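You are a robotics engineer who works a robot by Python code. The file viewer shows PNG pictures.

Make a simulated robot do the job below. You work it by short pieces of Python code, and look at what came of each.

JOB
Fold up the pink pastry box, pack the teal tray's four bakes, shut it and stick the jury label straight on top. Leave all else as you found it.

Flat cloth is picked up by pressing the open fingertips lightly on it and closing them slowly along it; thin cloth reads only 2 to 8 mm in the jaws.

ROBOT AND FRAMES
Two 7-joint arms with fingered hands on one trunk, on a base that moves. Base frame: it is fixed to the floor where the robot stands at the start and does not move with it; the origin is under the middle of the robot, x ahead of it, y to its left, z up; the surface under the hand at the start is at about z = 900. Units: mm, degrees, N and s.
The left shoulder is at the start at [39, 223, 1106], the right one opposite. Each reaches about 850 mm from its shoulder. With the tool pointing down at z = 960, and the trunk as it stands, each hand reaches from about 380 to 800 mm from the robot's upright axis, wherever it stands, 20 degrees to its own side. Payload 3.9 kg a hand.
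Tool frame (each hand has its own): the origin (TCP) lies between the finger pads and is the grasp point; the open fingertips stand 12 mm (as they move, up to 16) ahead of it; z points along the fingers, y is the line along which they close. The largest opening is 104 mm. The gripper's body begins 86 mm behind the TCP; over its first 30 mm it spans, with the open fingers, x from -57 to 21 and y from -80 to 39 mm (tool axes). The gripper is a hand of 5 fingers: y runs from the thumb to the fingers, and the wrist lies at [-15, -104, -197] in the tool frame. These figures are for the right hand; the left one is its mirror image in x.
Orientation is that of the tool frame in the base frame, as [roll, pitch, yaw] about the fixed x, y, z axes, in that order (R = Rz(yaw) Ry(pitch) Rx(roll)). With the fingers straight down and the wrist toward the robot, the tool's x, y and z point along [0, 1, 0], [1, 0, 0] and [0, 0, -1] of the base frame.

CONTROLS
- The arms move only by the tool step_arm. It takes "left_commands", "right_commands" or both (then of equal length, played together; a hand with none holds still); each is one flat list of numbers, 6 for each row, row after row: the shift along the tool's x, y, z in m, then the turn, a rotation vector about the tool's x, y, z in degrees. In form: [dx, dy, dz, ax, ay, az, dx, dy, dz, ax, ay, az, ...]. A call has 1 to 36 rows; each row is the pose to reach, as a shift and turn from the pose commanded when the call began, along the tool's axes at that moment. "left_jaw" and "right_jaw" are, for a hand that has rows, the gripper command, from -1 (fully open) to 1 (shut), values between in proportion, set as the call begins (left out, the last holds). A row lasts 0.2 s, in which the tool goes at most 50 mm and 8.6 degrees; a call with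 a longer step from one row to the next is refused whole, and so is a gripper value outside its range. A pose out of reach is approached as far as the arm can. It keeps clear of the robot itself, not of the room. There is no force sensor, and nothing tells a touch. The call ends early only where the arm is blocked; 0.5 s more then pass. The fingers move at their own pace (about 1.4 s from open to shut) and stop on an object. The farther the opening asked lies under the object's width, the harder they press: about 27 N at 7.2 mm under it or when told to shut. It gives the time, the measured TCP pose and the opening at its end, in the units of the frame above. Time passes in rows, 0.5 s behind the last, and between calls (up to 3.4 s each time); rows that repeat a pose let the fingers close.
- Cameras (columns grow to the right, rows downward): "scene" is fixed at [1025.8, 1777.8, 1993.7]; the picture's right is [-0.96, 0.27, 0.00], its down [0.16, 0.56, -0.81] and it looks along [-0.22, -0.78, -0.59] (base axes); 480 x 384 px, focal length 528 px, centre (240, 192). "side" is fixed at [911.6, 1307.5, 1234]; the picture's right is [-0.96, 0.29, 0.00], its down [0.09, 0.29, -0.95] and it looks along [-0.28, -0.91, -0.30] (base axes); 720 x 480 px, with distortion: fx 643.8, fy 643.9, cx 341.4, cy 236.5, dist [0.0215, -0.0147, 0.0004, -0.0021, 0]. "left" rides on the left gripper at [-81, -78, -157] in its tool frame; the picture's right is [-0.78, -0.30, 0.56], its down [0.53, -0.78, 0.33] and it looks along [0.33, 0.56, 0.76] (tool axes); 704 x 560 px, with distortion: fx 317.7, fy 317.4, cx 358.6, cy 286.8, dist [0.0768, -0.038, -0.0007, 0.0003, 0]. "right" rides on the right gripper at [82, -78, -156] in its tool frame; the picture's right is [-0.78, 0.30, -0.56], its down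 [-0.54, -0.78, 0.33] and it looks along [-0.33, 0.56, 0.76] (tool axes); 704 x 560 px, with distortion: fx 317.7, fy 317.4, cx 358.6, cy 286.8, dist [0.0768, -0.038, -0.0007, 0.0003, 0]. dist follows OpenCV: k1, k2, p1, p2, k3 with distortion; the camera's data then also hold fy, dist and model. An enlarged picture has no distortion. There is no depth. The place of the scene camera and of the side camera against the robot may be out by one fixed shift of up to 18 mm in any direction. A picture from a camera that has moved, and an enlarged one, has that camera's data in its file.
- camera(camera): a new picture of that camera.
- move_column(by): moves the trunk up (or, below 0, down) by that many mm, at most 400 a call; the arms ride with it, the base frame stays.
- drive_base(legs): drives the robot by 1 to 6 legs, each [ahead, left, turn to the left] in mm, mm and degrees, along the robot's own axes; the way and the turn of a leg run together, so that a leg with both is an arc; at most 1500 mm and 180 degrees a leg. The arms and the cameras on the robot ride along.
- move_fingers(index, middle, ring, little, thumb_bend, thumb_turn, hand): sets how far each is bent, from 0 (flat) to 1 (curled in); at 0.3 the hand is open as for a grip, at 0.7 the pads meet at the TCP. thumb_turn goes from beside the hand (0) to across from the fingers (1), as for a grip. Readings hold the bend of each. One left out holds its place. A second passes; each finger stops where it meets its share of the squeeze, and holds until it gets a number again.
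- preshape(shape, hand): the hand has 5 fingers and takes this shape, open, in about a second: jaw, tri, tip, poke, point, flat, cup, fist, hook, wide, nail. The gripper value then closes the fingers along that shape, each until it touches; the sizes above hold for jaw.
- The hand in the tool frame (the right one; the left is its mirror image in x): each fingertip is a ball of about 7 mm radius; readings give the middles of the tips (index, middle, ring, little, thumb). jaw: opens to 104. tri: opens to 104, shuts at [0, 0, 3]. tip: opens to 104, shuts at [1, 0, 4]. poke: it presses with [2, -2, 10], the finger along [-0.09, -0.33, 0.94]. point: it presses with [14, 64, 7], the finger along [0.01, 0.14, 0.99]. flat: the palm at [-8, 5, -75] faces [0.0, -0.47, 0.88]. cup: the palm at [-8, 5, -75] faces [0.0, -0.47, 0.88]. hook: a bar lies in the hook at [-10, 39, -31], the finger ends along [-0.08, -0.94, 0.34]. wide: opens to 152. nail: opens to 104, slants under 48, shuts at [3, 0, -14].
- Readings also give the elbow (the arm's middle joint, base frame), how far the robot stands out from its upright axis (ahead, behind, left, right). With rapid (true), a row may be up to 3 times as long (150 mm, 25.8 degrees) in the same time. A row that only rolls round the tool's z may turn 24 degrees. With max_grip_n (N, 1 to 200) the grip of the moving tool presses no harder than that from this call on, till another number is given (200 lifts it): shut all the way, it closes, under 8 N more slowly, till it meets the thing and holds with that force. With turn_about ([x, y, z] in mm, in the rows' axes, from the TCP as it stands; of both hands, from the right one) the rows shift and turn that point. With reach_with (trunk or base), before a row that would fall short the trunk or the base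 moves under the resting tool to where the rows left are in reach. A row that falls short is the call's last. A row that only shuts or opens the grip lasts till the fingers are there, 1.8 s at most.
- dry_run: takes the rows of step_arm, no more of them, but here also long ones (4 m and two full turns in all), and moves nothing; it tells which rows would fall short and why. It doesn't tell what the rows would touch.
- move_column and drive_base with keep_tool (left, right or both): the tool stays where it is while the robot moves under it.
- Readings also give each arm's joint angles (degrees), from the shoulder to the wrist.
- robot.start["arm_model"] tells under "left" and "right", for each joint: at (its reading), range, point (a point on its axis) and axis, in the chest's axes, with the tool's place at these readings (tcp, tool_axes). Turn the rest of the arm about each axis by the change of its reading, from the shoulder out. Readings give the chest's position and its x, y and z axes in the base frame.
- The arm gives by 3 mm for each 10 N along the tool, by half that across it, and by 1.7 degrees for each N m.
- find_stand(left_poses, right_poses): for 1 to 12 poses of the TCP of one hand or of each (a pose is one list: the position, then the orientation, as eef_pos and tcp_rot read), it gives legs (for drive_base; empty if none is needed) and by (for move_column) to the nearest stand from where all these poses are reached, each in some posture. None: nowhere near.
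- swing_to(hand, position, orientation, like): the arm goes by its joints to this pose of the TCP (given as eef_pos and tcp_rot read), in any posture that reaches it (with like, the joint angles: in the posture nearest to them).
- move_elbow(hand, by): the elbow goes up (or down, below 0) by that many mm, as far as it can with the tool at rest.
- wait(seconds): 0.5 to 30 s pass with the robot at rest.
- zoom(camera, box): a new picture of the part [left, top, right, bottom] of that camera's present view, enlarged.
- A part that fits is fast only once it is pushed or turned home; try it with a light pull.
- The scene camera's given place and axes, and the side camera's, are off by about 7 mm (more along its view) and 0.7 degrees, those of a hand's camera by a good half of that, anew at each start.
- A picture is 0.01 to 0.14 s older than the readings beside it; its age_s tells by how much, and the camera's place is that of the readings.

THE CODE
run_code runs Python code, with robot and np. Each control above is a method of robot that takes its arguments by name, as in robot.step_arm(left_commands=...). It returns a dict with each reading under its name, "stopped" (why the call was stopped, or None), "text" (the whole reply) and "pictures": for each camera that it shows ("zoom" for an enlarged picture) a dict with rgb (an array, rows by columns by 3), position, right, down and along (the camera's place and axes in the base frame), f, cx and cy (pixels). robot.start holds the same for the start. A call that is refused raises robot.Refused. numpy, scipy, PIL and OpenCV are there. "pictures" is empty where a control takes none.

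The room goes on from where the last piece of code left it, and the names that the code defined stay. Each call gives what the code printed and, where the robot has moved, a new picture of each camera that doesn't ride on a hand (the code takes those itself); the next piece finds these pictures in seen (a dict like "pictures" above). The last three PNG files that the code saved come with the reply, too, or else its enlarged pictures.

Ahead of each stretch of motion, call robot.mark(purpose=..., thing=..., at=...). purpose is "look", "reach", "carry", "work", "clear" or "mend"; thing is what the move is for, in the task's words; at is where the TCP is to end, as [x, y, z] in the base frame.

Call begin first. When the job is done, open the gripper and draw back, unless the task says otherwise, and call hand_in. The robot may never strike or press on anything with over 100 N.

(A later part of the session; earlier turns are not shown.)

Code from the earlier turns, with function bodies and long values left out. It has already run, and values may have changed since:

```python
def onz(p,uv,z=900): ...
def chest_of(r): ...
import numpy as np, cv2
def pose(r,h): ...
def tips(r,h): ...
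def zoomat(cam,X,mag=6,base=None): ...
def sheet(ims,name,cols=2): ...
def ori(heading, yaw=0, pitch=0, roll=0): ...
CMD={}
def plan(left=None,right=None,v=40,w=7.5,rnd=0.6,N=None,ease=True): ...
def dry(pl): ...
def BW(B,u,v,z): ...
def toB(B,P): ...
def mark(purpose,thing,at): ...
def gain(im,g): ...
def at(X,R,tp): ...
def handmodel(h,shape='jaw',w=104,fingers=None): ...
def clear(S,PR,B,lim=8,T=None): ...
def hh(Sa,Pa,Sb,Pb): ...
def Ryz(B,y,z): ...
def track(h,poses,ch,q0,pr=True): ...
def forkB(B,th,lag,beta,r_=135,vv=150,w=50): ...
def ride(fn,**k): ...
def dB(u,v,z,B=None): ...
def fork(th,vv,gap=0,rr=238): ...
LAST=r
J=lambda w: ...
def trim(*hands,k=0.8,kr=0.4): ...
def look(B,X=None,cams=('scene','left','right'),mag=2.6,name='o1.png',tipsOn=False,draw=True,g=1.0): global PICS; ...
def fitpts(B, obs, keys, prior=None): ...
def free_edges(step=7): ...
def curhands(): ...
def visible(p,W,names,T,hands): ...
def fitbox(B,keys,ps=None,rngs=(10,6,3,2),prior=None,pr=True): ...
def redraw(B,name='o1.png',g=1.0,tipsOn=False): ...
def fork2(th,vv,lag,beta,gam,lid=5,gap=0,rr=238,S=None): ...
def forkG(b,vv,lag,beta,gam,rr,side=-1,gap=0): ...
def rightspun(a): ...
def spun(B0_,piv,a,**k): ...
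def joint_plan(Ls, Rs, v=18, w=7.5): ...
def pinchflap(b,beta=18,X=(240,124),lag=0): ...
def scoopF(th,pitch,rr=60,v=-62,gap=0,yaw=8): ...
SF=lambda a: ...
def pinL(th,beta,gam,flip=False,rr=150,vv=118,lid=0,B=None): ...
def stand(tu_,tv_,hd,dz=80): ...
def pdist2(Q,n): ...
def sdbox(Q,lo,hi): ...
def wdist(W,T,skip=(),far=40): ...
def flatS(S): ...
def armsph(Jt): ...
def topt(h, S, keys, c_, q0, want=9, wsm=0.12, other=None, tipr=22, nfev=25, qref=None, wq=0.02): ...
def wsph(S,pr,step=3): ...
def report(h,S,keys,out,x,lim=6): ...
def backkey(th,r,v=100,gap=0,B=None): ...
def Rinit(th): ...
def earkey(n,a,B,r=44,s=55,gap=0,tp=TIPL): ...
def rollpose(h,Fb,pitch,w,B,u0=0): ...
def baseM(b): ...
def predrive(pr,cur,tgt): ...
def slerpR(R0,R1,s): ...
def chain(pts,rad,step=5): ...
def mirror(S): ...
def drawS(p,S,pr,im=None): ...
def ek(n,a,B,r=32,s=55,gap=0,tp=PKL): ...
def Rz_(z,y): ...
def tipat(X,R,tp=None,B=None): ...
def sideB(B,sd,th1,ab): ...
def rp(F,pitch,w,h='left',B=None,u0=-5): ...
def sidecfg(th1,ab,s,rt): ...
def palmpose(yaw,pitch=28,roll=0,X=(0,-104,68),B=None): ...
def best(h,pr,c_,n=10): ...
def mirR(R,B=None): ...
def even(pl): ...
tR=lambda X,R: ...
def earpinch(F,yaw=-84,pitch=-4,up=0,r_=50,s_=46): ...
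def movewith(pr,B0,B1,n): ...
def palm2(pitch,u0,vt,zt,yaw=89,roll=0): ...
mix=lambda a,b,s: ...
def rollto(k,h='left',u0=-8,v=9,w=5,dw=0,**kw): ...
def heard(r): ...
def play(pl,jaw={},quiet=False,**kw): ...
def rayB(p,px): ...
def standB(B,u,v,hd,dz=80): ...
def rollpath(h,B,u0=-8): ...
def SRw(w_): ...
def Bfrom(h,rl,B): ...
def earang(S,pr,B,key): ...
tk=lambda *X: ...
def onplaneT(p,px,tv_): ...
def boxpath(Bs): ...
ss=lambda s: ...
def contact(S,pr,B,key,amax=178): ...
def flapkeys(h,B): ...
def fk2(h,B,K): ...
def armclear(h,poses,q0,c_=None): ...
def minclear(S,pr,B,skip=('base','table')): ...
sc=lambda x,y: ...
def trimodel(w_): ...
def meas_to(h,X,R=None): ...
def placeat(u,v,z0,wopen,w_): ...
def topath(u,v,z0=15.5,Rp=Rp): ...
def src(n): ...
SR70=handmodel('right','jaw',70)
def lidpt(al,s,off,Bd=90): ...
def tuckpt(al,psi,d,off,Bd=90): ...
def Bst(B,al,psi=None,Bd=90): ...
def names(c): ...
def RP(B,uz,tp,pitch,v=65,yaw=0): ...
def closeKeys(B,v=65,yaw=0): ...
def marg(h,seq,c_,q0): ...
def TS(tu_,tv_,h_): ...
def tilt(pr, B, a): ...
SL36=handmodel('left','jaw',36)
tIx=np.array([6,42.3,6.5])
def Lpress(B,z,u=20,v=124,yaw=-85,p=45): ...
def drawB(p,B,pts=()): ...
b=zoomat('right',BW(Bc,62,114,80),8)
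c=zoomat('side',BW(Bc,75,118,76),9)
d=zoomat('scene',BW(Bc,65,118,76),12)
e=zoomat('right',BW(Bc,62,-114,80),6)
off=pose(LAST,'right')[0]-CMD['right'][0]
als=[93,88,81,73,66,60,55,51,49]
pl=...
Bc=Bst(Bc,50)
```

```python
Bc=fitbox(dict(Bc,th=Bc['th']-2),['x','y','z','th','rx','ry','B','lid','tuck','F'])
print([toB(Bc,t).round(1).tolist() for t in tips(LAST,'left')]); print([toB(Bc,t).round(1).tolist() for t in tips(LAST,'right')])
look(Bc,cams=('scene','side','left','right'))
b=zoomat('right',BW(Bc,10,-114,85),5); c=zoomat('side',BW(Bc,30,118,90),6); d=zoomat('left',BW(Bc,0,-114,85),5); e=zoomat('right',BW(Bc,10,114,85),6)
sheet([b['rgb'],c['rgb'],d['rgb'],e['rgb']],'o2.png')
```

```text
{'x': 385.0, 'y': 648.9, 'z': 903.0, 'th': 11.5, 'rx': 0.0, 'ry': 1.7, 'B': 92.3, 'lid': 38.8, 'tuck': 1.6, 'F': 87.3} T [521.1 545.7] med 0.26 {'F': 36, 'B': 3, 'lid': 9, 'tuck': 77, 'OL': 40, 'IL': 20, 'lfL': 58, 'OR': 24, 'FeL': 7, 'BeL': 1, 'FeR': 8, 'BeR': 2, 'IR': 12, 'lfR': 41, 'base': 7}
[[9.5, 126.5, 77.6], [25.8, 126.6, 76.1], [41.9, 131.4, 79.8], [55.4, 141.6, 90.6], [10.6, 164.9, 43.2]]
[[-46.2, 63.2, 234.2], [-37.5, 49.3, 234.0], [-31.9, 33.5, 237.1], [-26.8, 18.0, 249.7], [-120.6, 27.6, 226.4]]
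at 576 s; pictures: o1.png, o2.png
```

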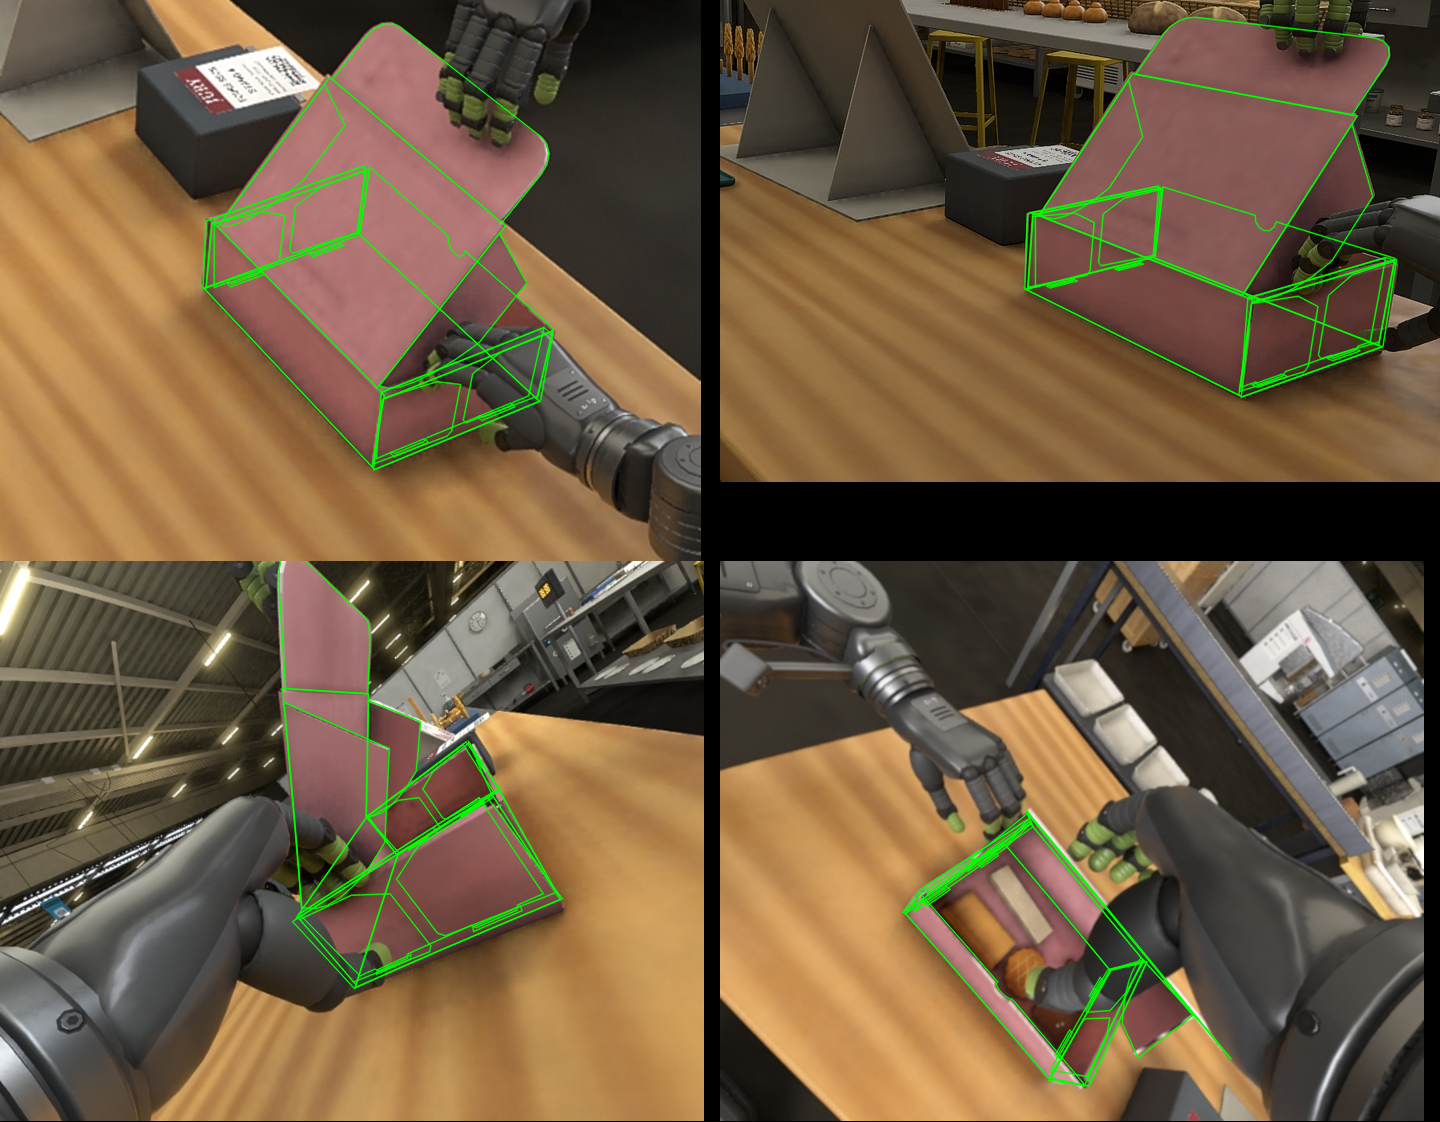

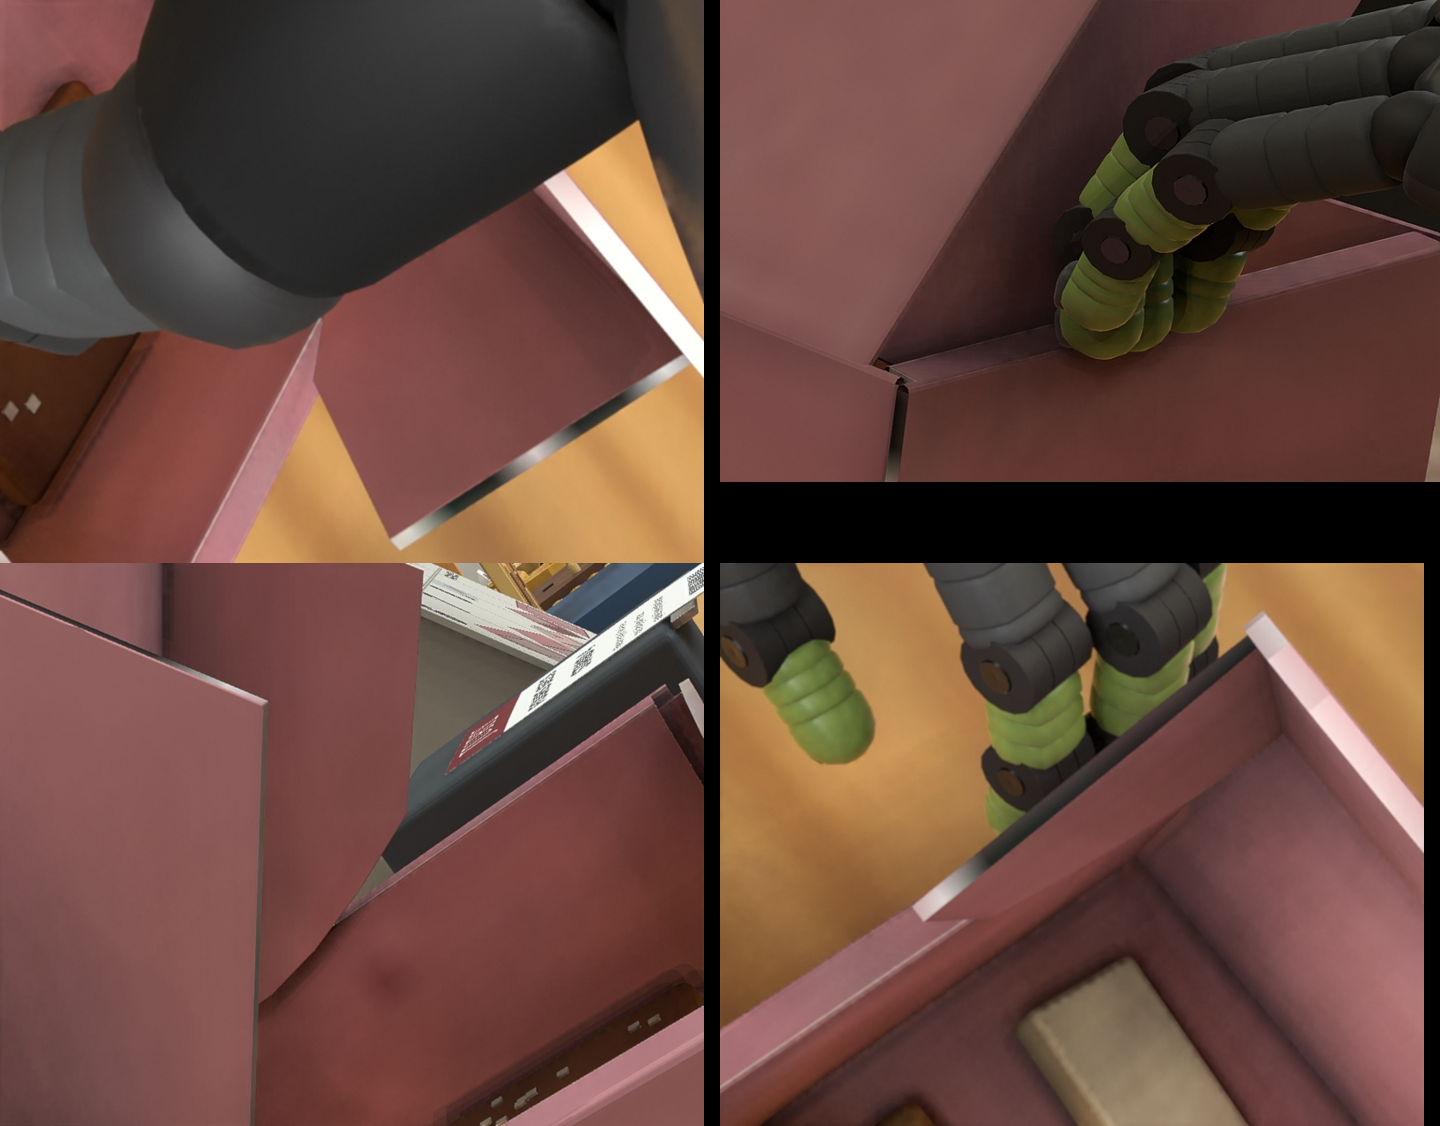

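```python
Bc=fitbox(dict(Bc,z=901.,rx=0,ry=0),['x','y','th','B','lid','tuck','F']); Bc['z']=900.; hd=Bc['th']
ti=toB(Bc,tips(LAST,'right')[0]); print(ti, np.hypot(ti[0]-79,ti[2]-75), np.degrees(np.arctan2(ti[2]-75,79-ti[0])))
als=[46,41,35,28,21,15,10,6,4]
pl={'right':[RP(Bc,lidpt(al,np.interp(al,[4,46],[199,202]),8.5,91),tIx,np.interp(al,[0,20,40,60],[-7,-1,4,6]),np.interp(al,[4,46],[76,63]),np.interp(al,[4,46],[15,22])) for al in als]}
print([minclear(SR70,p,Bst(Bc,al,None,91)) for p,al in zip(pl['right'],als)]); print(toB(Bc,CMD['right'][0]).round(),[toB(Bc,p[0]).round().tolist() for p in pl['right']])
print(marg('right',pl['right'],chest_of(LAST),LAST['right_joint angles']))
assert 'every row' in dry(pl)['text']
mark('work','shut the lid',pl['right'][-1][0])
r=play(pl)
Bc=Bst(Bc,5,None,91)
look(Bc,cams=('scene','side','left','right'),draw=False)
Bc=fitbox(dict(Bc,z=901.),['x','y','th','B','lid','tuck','F']); look(Bc,cams=('scene','side','left','right'))
```

```text
{'x': 386.3, 'y': 649.4, 'th': 11.6, 'B': 91.6, 'lid': 38.0, 'tuck': 1.4, 'F': 89.0} T [522.5 545.8] med 0.1 {'B': 3, 'lid': 9, 'tuck': 78, 'OL': 44, 'lfL': 57, 'OR': 28, 'FeL': 5, 'BeL': 2, 'FeR': 5, 'BeR': 3, 'IR': 8, 'lfR': 41, 'F': 30, 'IL': 20, 'base': 6}
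[-47.6  63.  237.2] 205.7546548197771 52.03308226000417
[('index/tuck', -0.6), ('index/tuck', -0.6), ('index/tuck', -0.7), ('index/tuck', -0.7), ('index/tuck', -0.7), ('index/tuck', -0.8), ('index/tuck', -0.8), ('index/tuck', -0.8), ('index/tuck', -0.8)]
[-80.  43. 235.] [[-93.0, 41.0, 229.0], [-106.0, 44.0, 217.0], [-120.0, 46.0, 202.0], [-133.0, 49.0, 182.0], [-144.0, 52.0, 162.0], [-151.0, 55.0, 143.0], [-155.0, 57.0, 127.0], [-158.0, 59.0, 115.0], [-158.0, 59.0, 108.0]]
[30, 29, 27, 26, 25, 25, 24, 24, 24]
DRY every row is in reach
right fingertips at the last pose, as now bent (base frame): [[249.0, 699.0, 1001.0], [258.0, 684.0, 1001.0], [266.0, 669.0, 1004.0], [274.0, 657.0, 1016.0], [178.0, 656.0, 1010.0]]
t 579.4 stopped: None | base [-223.6, 624.2, 11.4] chest [-245.4, 622.3, 1190.6]
left T [537.6 693.1 965.9] rot [137.5, 0.2, 18.3] w 36.9 jaw q [66, 19, -53, 40, 134, -70, -88] elbT [ 238.  967. 1063.]
right T [ 363.3  610.  1007.5] rot [-174.3, 0.0, 117.3] w 68.7 jaw q [82, 30, -75, 114, 58, -90, 64] elbT [ 219.  287. 1149.]
>> right joints allow a turn about the tool's z of: [140.0, -200.0]
right rows 9 meas-cmd T [-2.4  0.7 -0.5] ang 0.75
{'x': 386.0, 'y': 648.7, 'th': 11.5, 'B': 92.8, 'lid': 82.4, 'tuck': 1.9, 'F': 88.2} T [522.  545.2] med 0.11 {'B': 4, 'lid': 8, 'tuck': 78, 'OL': 35, 'IL': 3, 'OR': 23, 'IR': 1, 'FeL': 7, 'BeL': 1, 'lfL': 1, 'lfR': 1, 'F': 2}
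at 579 s; pictures: scene, side, o1.png
```

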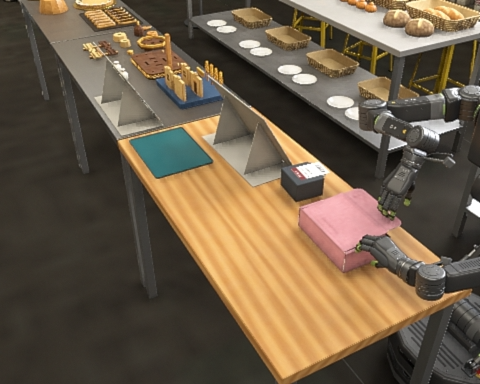

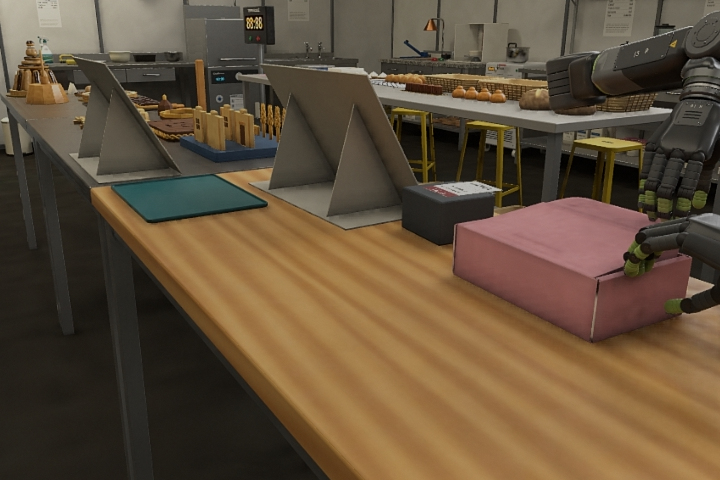

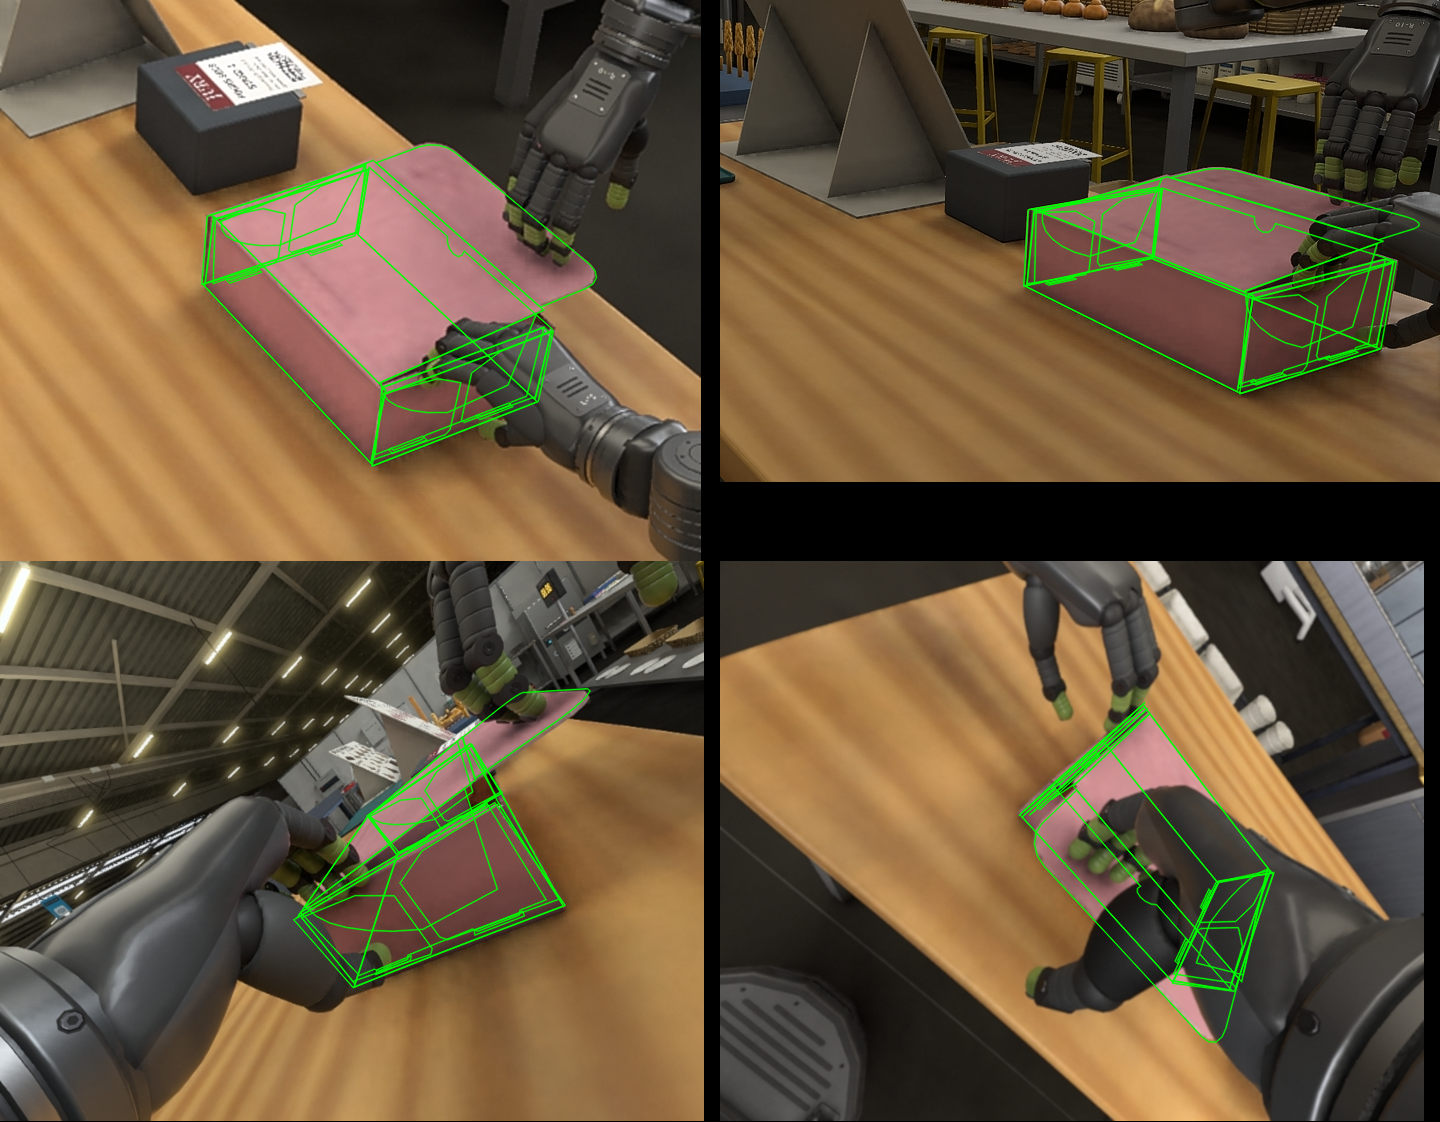

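```python
Bc['z']=900.; hd=Bc['th']; c_=chest_of(LAST)
tIl=np.array([-6,25.3,5.5]); print(LAST['left_fingertips'],LAST['right_fingertips'])
def Lh(B,u,z,v=101,yaw=-62,p=33): return at(BW(B,u,v,z),ori(B['th'],yaw,p),tIl)
K=closeKeys(Bc,82,3)
for yaw,p in((-70,35),(-62,33),(-55,30),(-62,22)):
    L=Lh(Bc,81.5,82.5,yaw=yaw,p=p)
    o=track('left',[Lpress(Bc,96,u=30,v=128,p=40),Lh(Bc,80,100,110,yaw,p),L],c_,LAST['left_joint angles'],pr=False)
    print(yaw,p,o[-1][0].round(),marg('left',[Lpress(Bc,96,u=30,v=128,p=40),Lh(Bc,80,100,110,yaw,p),L],c_,LAST['left_joint angles']),clear(SL36,L,Bc,12),clear(SL36,L,Bst(Bc,27,76,92),5),min(hh(SL36,L,SR70,k[0]) for k in K[5:]))
```

```text
[[-5.3, 25.3, 3.2], [10.3, 24.7, 3.6], [27.4, 26.0, 0.8], [42.0, 27.0, -12.9], [0.2, -25.9, 2.9]] [[5.2, 41.4, 3.4], [-10.9, 40.9, 4.2], [-27.4, 42.2, 0.9], [-43.6, 42.2, -11.8], [0.8, -42.7, 3.8]]
-70 35 [ 74.  12. -58.  29. 127. -58. -82.] [27, 30, 26] {'index/B': -0.2, 'index/lid': -0.2, 'thumb/OL': 9.5, 'index/TL': 8.6, 'index/IL': 8.6, 'index/lfL': 5.9} {'index/B': -1.0, 'index/lid': -1.0, 'index/lfL': 4.9} (67.5, 'index', 'index')
-62 33 [ 71.  19. -63.  48. 121. -43. -65.] [27, 43, 42] {'index/B': -0.2, 'index/lid': -0.2, 'thumb/BeL': 11.8, 'thumb/OL': 8.8, 'index/TL': 8.7, 'index/IL': 8.7, 'index/lfL': 6.0} {'index/B': -0.9, 'index/lid': -0.9, 'index/lfL': 4.9} (63.9, 'index', 'index')
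-55 30 [ 73.  24. -72.  58. 113. -32. -47.] [27, 48, 46] {'index/B': -0.2, 'index/lid': -0.2, 'thumb/BeL': 10.9, 'thumb/OL': 7.9, 'index/TL': 9.0, 'index/IL': 9.0, 'index/lfL': 6.2} {'index/B': -0.9, 'index/lid': -0.9} (58.9, 'palm', 'index')
-62 22 [ 78.  17. -71.  45. 114. -47. -54.] [27, 42, 40] {'index/B': -0.4, 'index/lid': -0.4, 'index/TL': 9.2, 'index/IL': 9.2, 'index/lfL': 6.1} {'index/B': -1.2, 'index/lid': -1.2} (64.9, 'palm', 'index')
at 579 s; pictures: none, as the robot has not moved
```

```python
tIl=np.array([-5.8,25.3,3.5]); trim('left')
P0,R0=CMD['left']
Lk=[(P0+dB(3,2,14,Bc),R0),Lh(Bc,55,101,118,-72,34),Lh(Bc,86,92,101,-62,28)]
pl=plan(left=Lk,v=22,w=6,rnd=0.5)
print([minclear(SL36,p,Bc) for p in pl['left']])
mark('reach','hinge edge of the box',Lk[-1][0])
r=play(pl)
def tipB(h,i,B=None):
    P,R=pose(LAST,h); return toB(B or Bc,P+R@np.array(LAST[h+'_fingertips'][i])).round(1)
look(Bc,cams=('scene','side','left','right'),draw=False)
Bc=fitbox(dict(Bc,z=901.),['x','y','th','B','lid','tuck','F']); 
print(tipB('left',0),tipB('left',1),tipB('left',4),tipB('right',0))
b=zoomat('right',BW(Bc,70,105,80),6); c=zoomat('side',BW(Bc,78,105,80),7); d=zoomat('left',BW(Bc,70,105,80),3); e=zoomat('scene',BW(Bc,78,105,80),9)
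sheet([drawB(x,Bc,tips(LAST,'left')) for x in(b,c,d,e)],'o2.png')
```

```text
[('index/OL', -0.4), ('index/OL', 8.4), ('index/lid', 9.8), ('index/lid', 11.4), ('index/lid', 9.4), ('index/B', 7.4), ('index/B', 8.7)]
t 581.4 stopped: None | base [-223.6, 624.2, 11.4] chest [-244.0, 623.2, 1190.6]
left T [605.7 667.  979.9] rot [152.2, -0.2, 39.5] w 37.0 jaw q [76, 18, -68, 46, 118, -45, -60] elbT [ 257.  953. 1111.]
right T [ 364.2  608.9 1008.2] rot [-174.2, -0.1, 117.6] w 69.0 jaw q [82, 30, -74, 114, 58, -90, 64] elbT [ 220.  285. 1147.]
>> left joints allow a turn about the tool's z of: [10.0, -20.0]
left rows 7 meas-cmd T [ 0.5 -0.9 -3.3] ang 0.28
{'x': 386.5, 'y': 649.8, 'th': 11.6, 'B': 93.7, 'lid': 81.1, 'tuck': 3.5, 'F': 88.0} T [522.8 546.2] med 0.07 {'B': 4, 'lid': 7, 'tuck': 50, 'OL': 37, 'IL': 3, 'OR': 20, 'IR': 1, 'F': 3}
[86.4 99.3 87.9] [100.1 106.9  87.3] [ 70.1 142.   64.3] [-122.2   75.1   99.6]
at 581 s; pictures: scene, side, o1.png, o2.png
```

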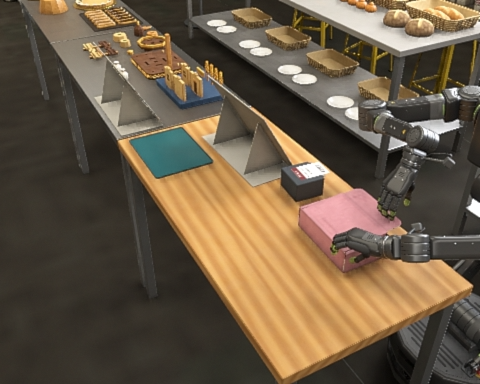

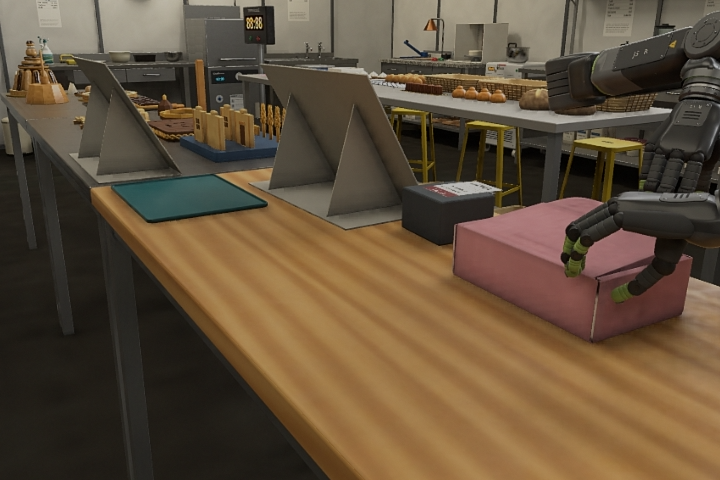

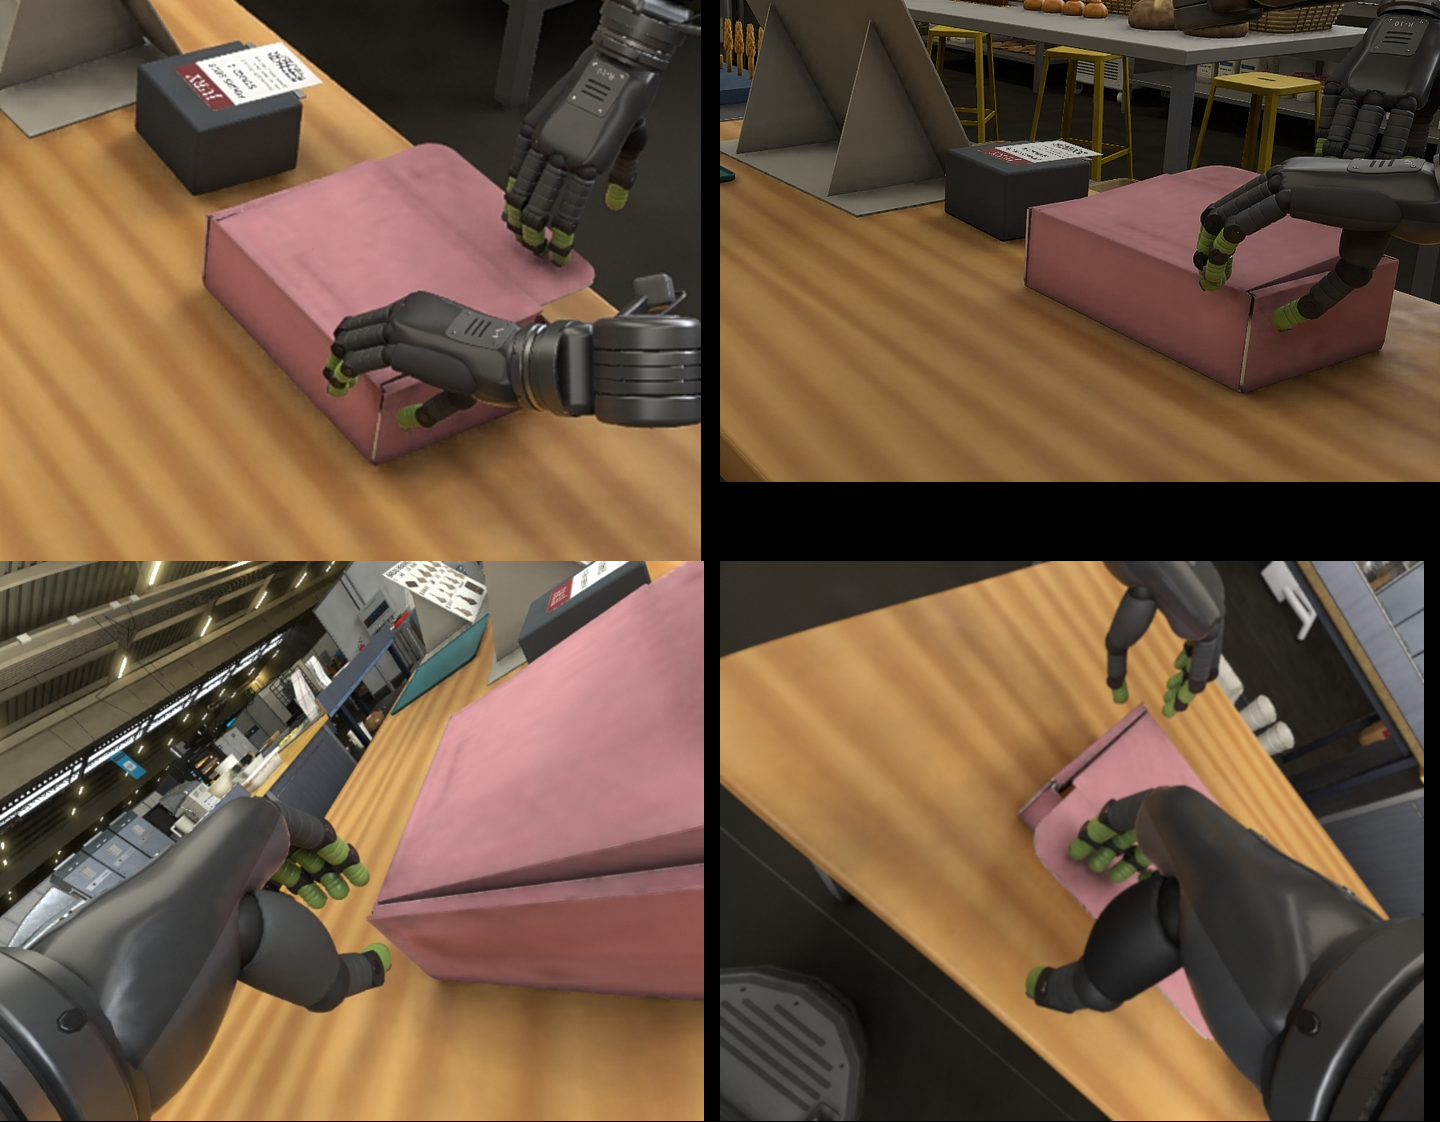

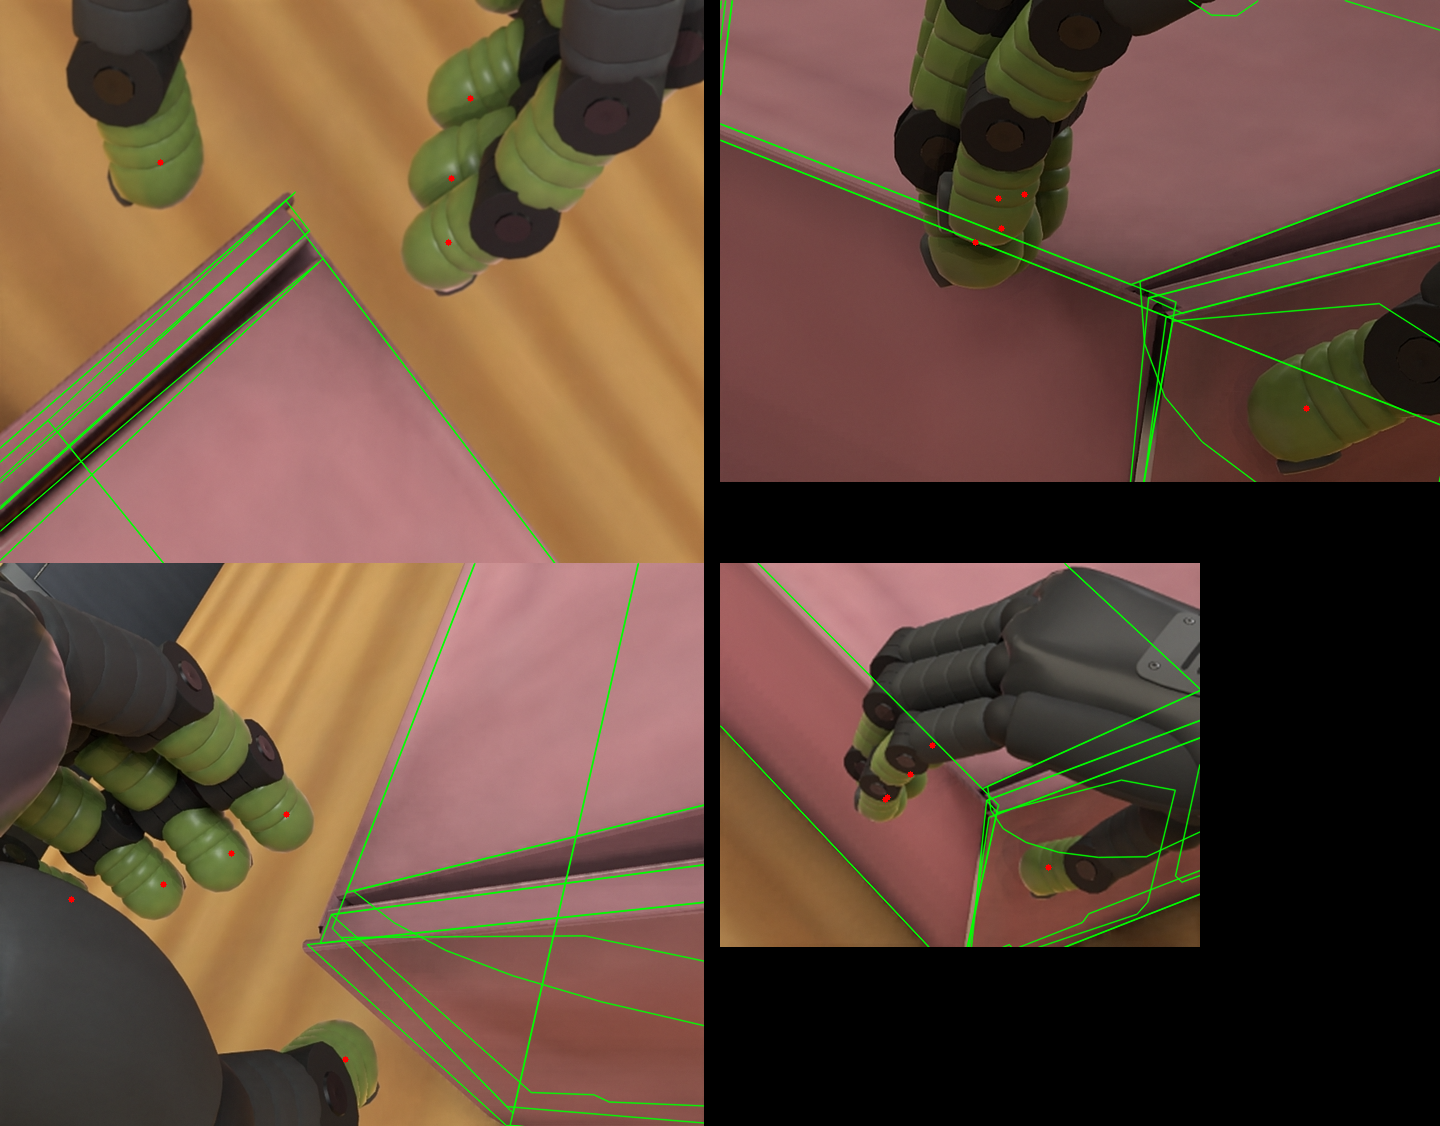

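```python
Bc['z']=900.; hd=Bc['th']
tp=tips(LAST,'right')
a=zoomat('scene',tp[4]+[0,0,20],10); b=zoomat('right',tp[4]+[0,0,15],3); c=zoomat('left',tp[4]+[0,0,15],3) if False else zoomat('right',tp[0],3)
sheet([a['rgb'],b['rgb'],c['rgb']],'o2.png')
steps=[(3,-3,52),(1,8,51),(.5,22,50),(1,38,49),(2.5,52,48),(5,64,47),(9,71,46.5),(15,74.5,46),(21,76,45.5),(26.5,77,45.3),(26.5,80,45),(22,83,44.5)]
for w_ in(70,86,100):
    S=handmodel('right','jaw',w_); tT=np.array([0,-(w_/2+7.3),4.5]); row=[]
    for al,psi,d in steps:
        for p in range(-5,60):
            pr=RP(Bc,tuckpt(al,psi,d,9,93),tT,p,84,5); cl=clear(S,pr,Bst(Bc,al,psi,93),10)
            if min([v for k,v in cl.items() if not k.startswith('thumb')]+[10])>=3: break
        row.append(p)
    print(w_,row)
print([tuckpt(al,psi,d,9,93).round(1).tolist() for al,psi,d in steps])
```

```text
70 [1, 9, 17, 26, 32, 36, 35, 30, 25, 19, 19, 23]
86 [0, 6, 14, 21, 26, 28, 26, 21, 16, 10, 10, 14]
100 [-1, 5, 11, 17, 21, 22, 20, 15, 10, 4, 4, 8]
[[-129.7, 94.6], [-130.2, 79.4], [-128.2, 65.8], [-122.6, 54.5], [-115.0, 49.3], [-106.6, 50.0], [-100.2, 57.9], [-94.2, 72.8], [-88.0, 88.1], [-81.2, 101.4], [-79.0, 100.8], [-81.6, 89.5]]
at 581 s; pictures: o2.png
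```

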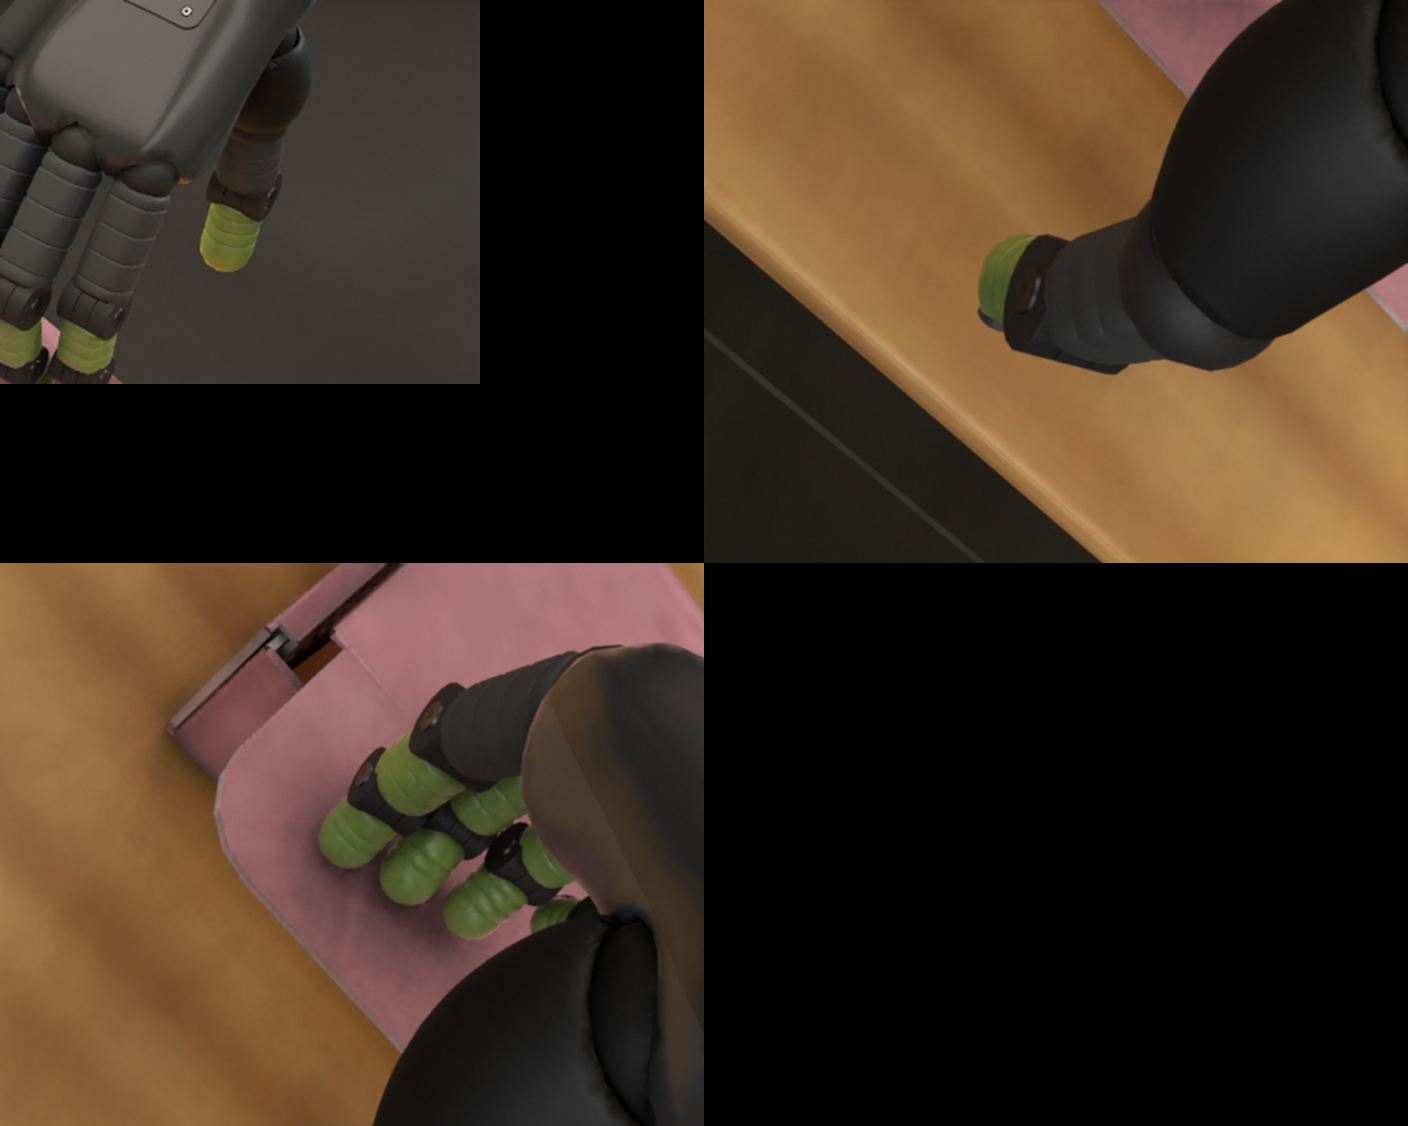

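```python
P0,R0=CMD['left']
mark('work','hold the box at its hinge edge',P0+dB(-8,0,-9.5,Bc))
r=play({'left':[(P0+dB(-4.5,0,-3,Bc),R0),(P0+dB(-7.5,0,-7,Bc),R0),(P0+dB(-8,0,-9.5,Bc),R0)]})
print(tipB('left',0),tipB('left',4),LAST['left_fingertips'][0])
look(Bc,cams=('scene','side','left','right'),draw=False)
Bt=fitbox(dict(Bc,z=901.),['x','y','th','B','lid','tuck','F']); 
b=zoomat('right',BW(Bc,70,105,80),6); c=zoomat('side',BW(Bc,78,105,80),7); d=zoomat('left',BW(Bc,70,105,80),3)
sheet([drawB(x,Bt,tips(LAST,'left')) for x in(b,c,d)],'o1.png')
```

```text
t 582.3 stopped: None | base [-223.6, 624.2, 11.4] chest [-244.3, 623.3, 1190.6]
left T [597.5 667.8 972.4] rot [152.0, -0.2, 39.5] w 37.4 jaw q [74, 20, -68, 50, 117, -43, -58] elbT [ 253.  969. 1099.]
right T [ 364.1  609.  1008.6] rot [-174.3, 0.0, 117.3] w 69.0 jaw q [82, 30, -74, 114, 58, -90, 64] elbT [ 220.  285. 1147.]
>> left joints allow a turn about the tool's z of: [20.0, -20.0]
left rows 3 meas-cmd T [ 0.4 -0.4 -1.3] ang 0.2
[78.5 97.8 81.4] [ 62.  142.5  57.7] [-6.0, 27.0, 4.1]
{'x': 387.1, 'y': 650.3, 'th': 11.6, 'B': 94.4, 'lid': 80.4, 'tuck': 4.1, 'F': 87.4} T [523.5 546.6] med 0.06 {'B': 4, 'lid': 7, 'tuck': 55, 'OL': 35, 'OR': 20, 'F': 2}
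at 582 s; pictures: scene, side, o1.png
```

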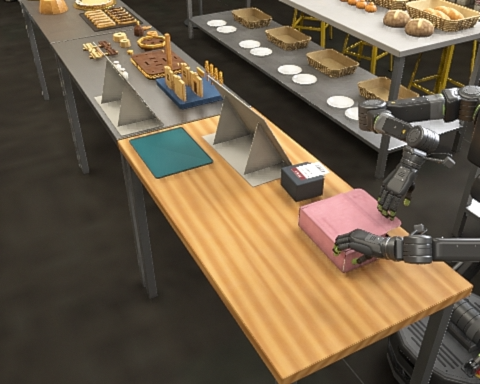

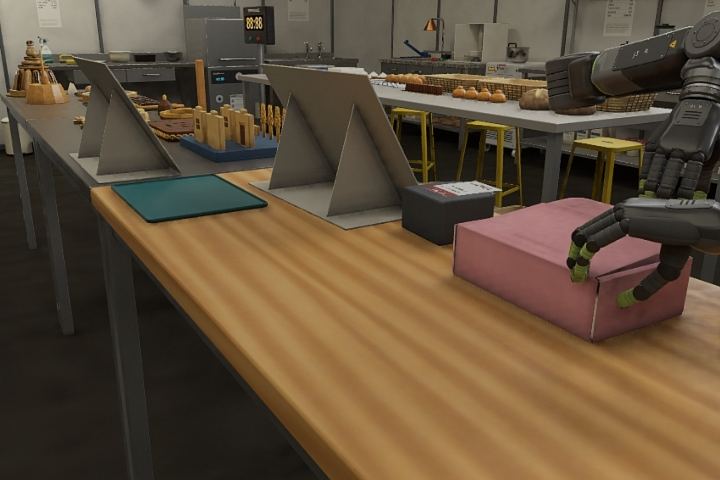

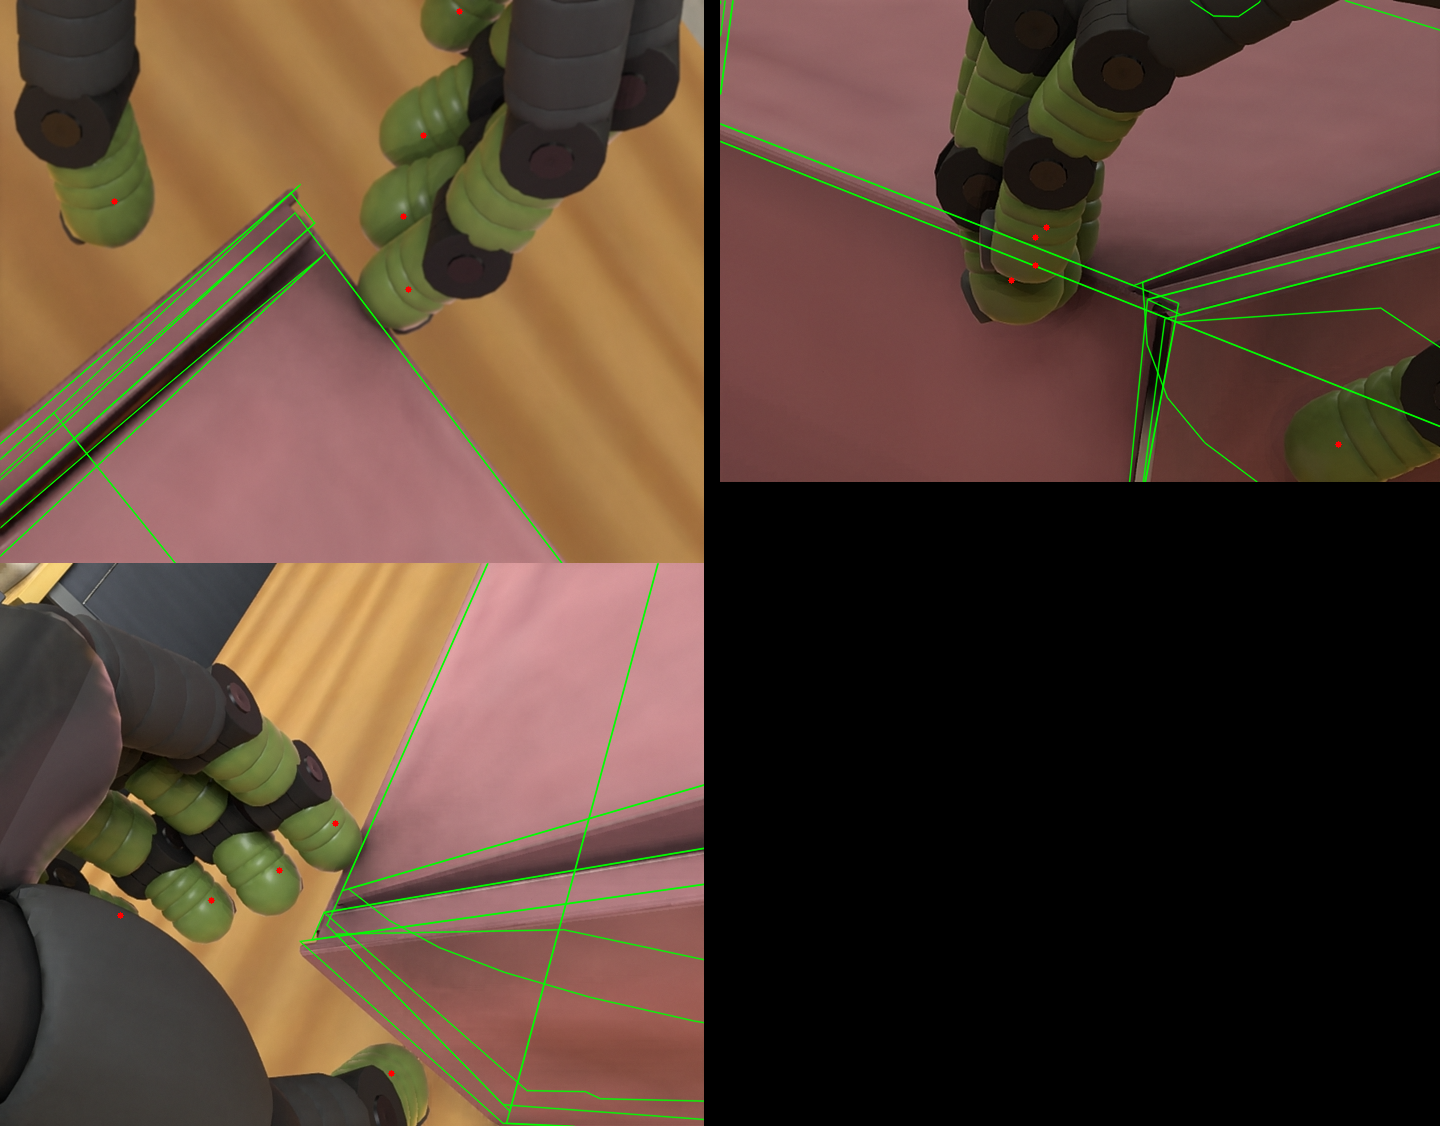

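```python
Bc.update(x=386.4,y=649.5,th=11.55,B=93.3,lid=81.7,tuck=3,F=88); hd=Bc['th']
SR86=handmodel('right','jaw',86); tT=np.array([0,-50.3,4.]); tI=np.array([6,50.3,4.5])
end=RP(Bc,tuckpt(4,-3,52,9.5,93.3),tT,-3,83,5)
mid=(CMD['right'][0]*0.5+end[0]*0.5+[0,0,1.5],ori(hd,10,-7))
pl=plan(right=[mid,end],v=14,rnd=0.5)
P0,R0=CMD['left']; pl['left']=[(P0+dB(0,0,-1.5,Bc),R0)]*len(pl['right'])
for p in pl['right']: print(toB(Bc,p[0]+p[1]@tI).round(1),toB(Bc,p[0]+p[1]@tT).round(1),minclear(SR86,p,Bst(Bc,4.5,-3,93.3)),hh(SL36,CMD['left'],SR86,p))
mark('work','bend the tuck flap',end[0])
r=play(pl,jaw={'right':J(86)})
print(tipB('right',0),tipB('right',4),tipB('left',0))
look(Bc,cams=('scene','side','left','right'),draw=False)
Bt=fitbox(dict(Bc,z=901.),['x','y','th','B','lid','tuck','F']); look(Bt,cams=('scene','side','left','right'))
```

```text
[-107.8   79.    98.1] [-203.2   48.2  108.9] ('index/tuck', -0.3) (114.5, 'cam', 'index')
[-96.3  81.8  96.9] [-192.3   53.4  108.4] ('index/tuck', -0.8) (108.2, 'cam', 'palm')
[-83.8  84.9  95.7] [-180.4   59.   107.8] ('index/tuck', -1.4) (102.1, 'cam', 'palm')
[-71.2  87.9  94.6] [-168.5   64.7  106.9] ('index/lid', -1.7) (97.2, 'cam', 'palm')
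[-58.6  90.9  93.7] [-156.7   70.3  104.3] ('index/lid', -1.5) (93.7, 'cam', 'palm')
[-46.  94.  93.] [-144.8   76.   101.4] ('index/lid', -1.3) (90.1, 'palm', 'middle')
[-34.5  96.7  92.3] [-133.9   81.1   98.7] ('index/lid', -1.1) (80.5, 'index', 'middle')
[-30.4  97.7  92. ] [-129.9   83.    97.8] ('thumb/tuck', -1.4) (76.8, 'index', 'middle')
t 584.2 stopped: None | base [-223.6, 624.2, 11.4] chest [-245.0, 623.6, 1192.0]
left T [597.6 667.4 972.4] rot [151.6, 0.1, 39.4] w 37.4 jaw q [74, 19, -68, 49, 118, -43, -59] elbT [ 250.  965. 1101.]
right T [444.5 637.1 999.5] rot [-176.8, -0.3, 106.9] w 83.7 jaw q [83, 20, -77, 96, 52, -88, 66] elbT [ 243.  335. 1148.]
>> left joints allow a turn about the tool's z of: [20.0, -20.0]
>> right joints allow a turn about the tool's z of: [110.0, -140.0]
right rows 8 meas-cmd T [-0.7  1.8  0.4] ang 0.5
left rows 8 meas-cmd T [ 0.5 -0.8  0.2] ang 0.42
[-31.3 100.   92.6] [-131.3   83.4  100.5] [78.7 97.8 81.6]
{'x': 386.7, 'y': 650.0, 'th': 11.6, 'B': 92.7, 'lid': 83.1, 'tuck': 0.5, 'F': 88.6} T [523.  546.4] med 0.15 {'B': 4, 'lid': 6, 'tuck': 53, 'OL': 53, 'OR': 20, 'IR': 1, 'IL': 2, 'FeL': 2, 'F': 2, 'lfL': 2}
at 584 s; pictures: scene, side, o1.png
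```

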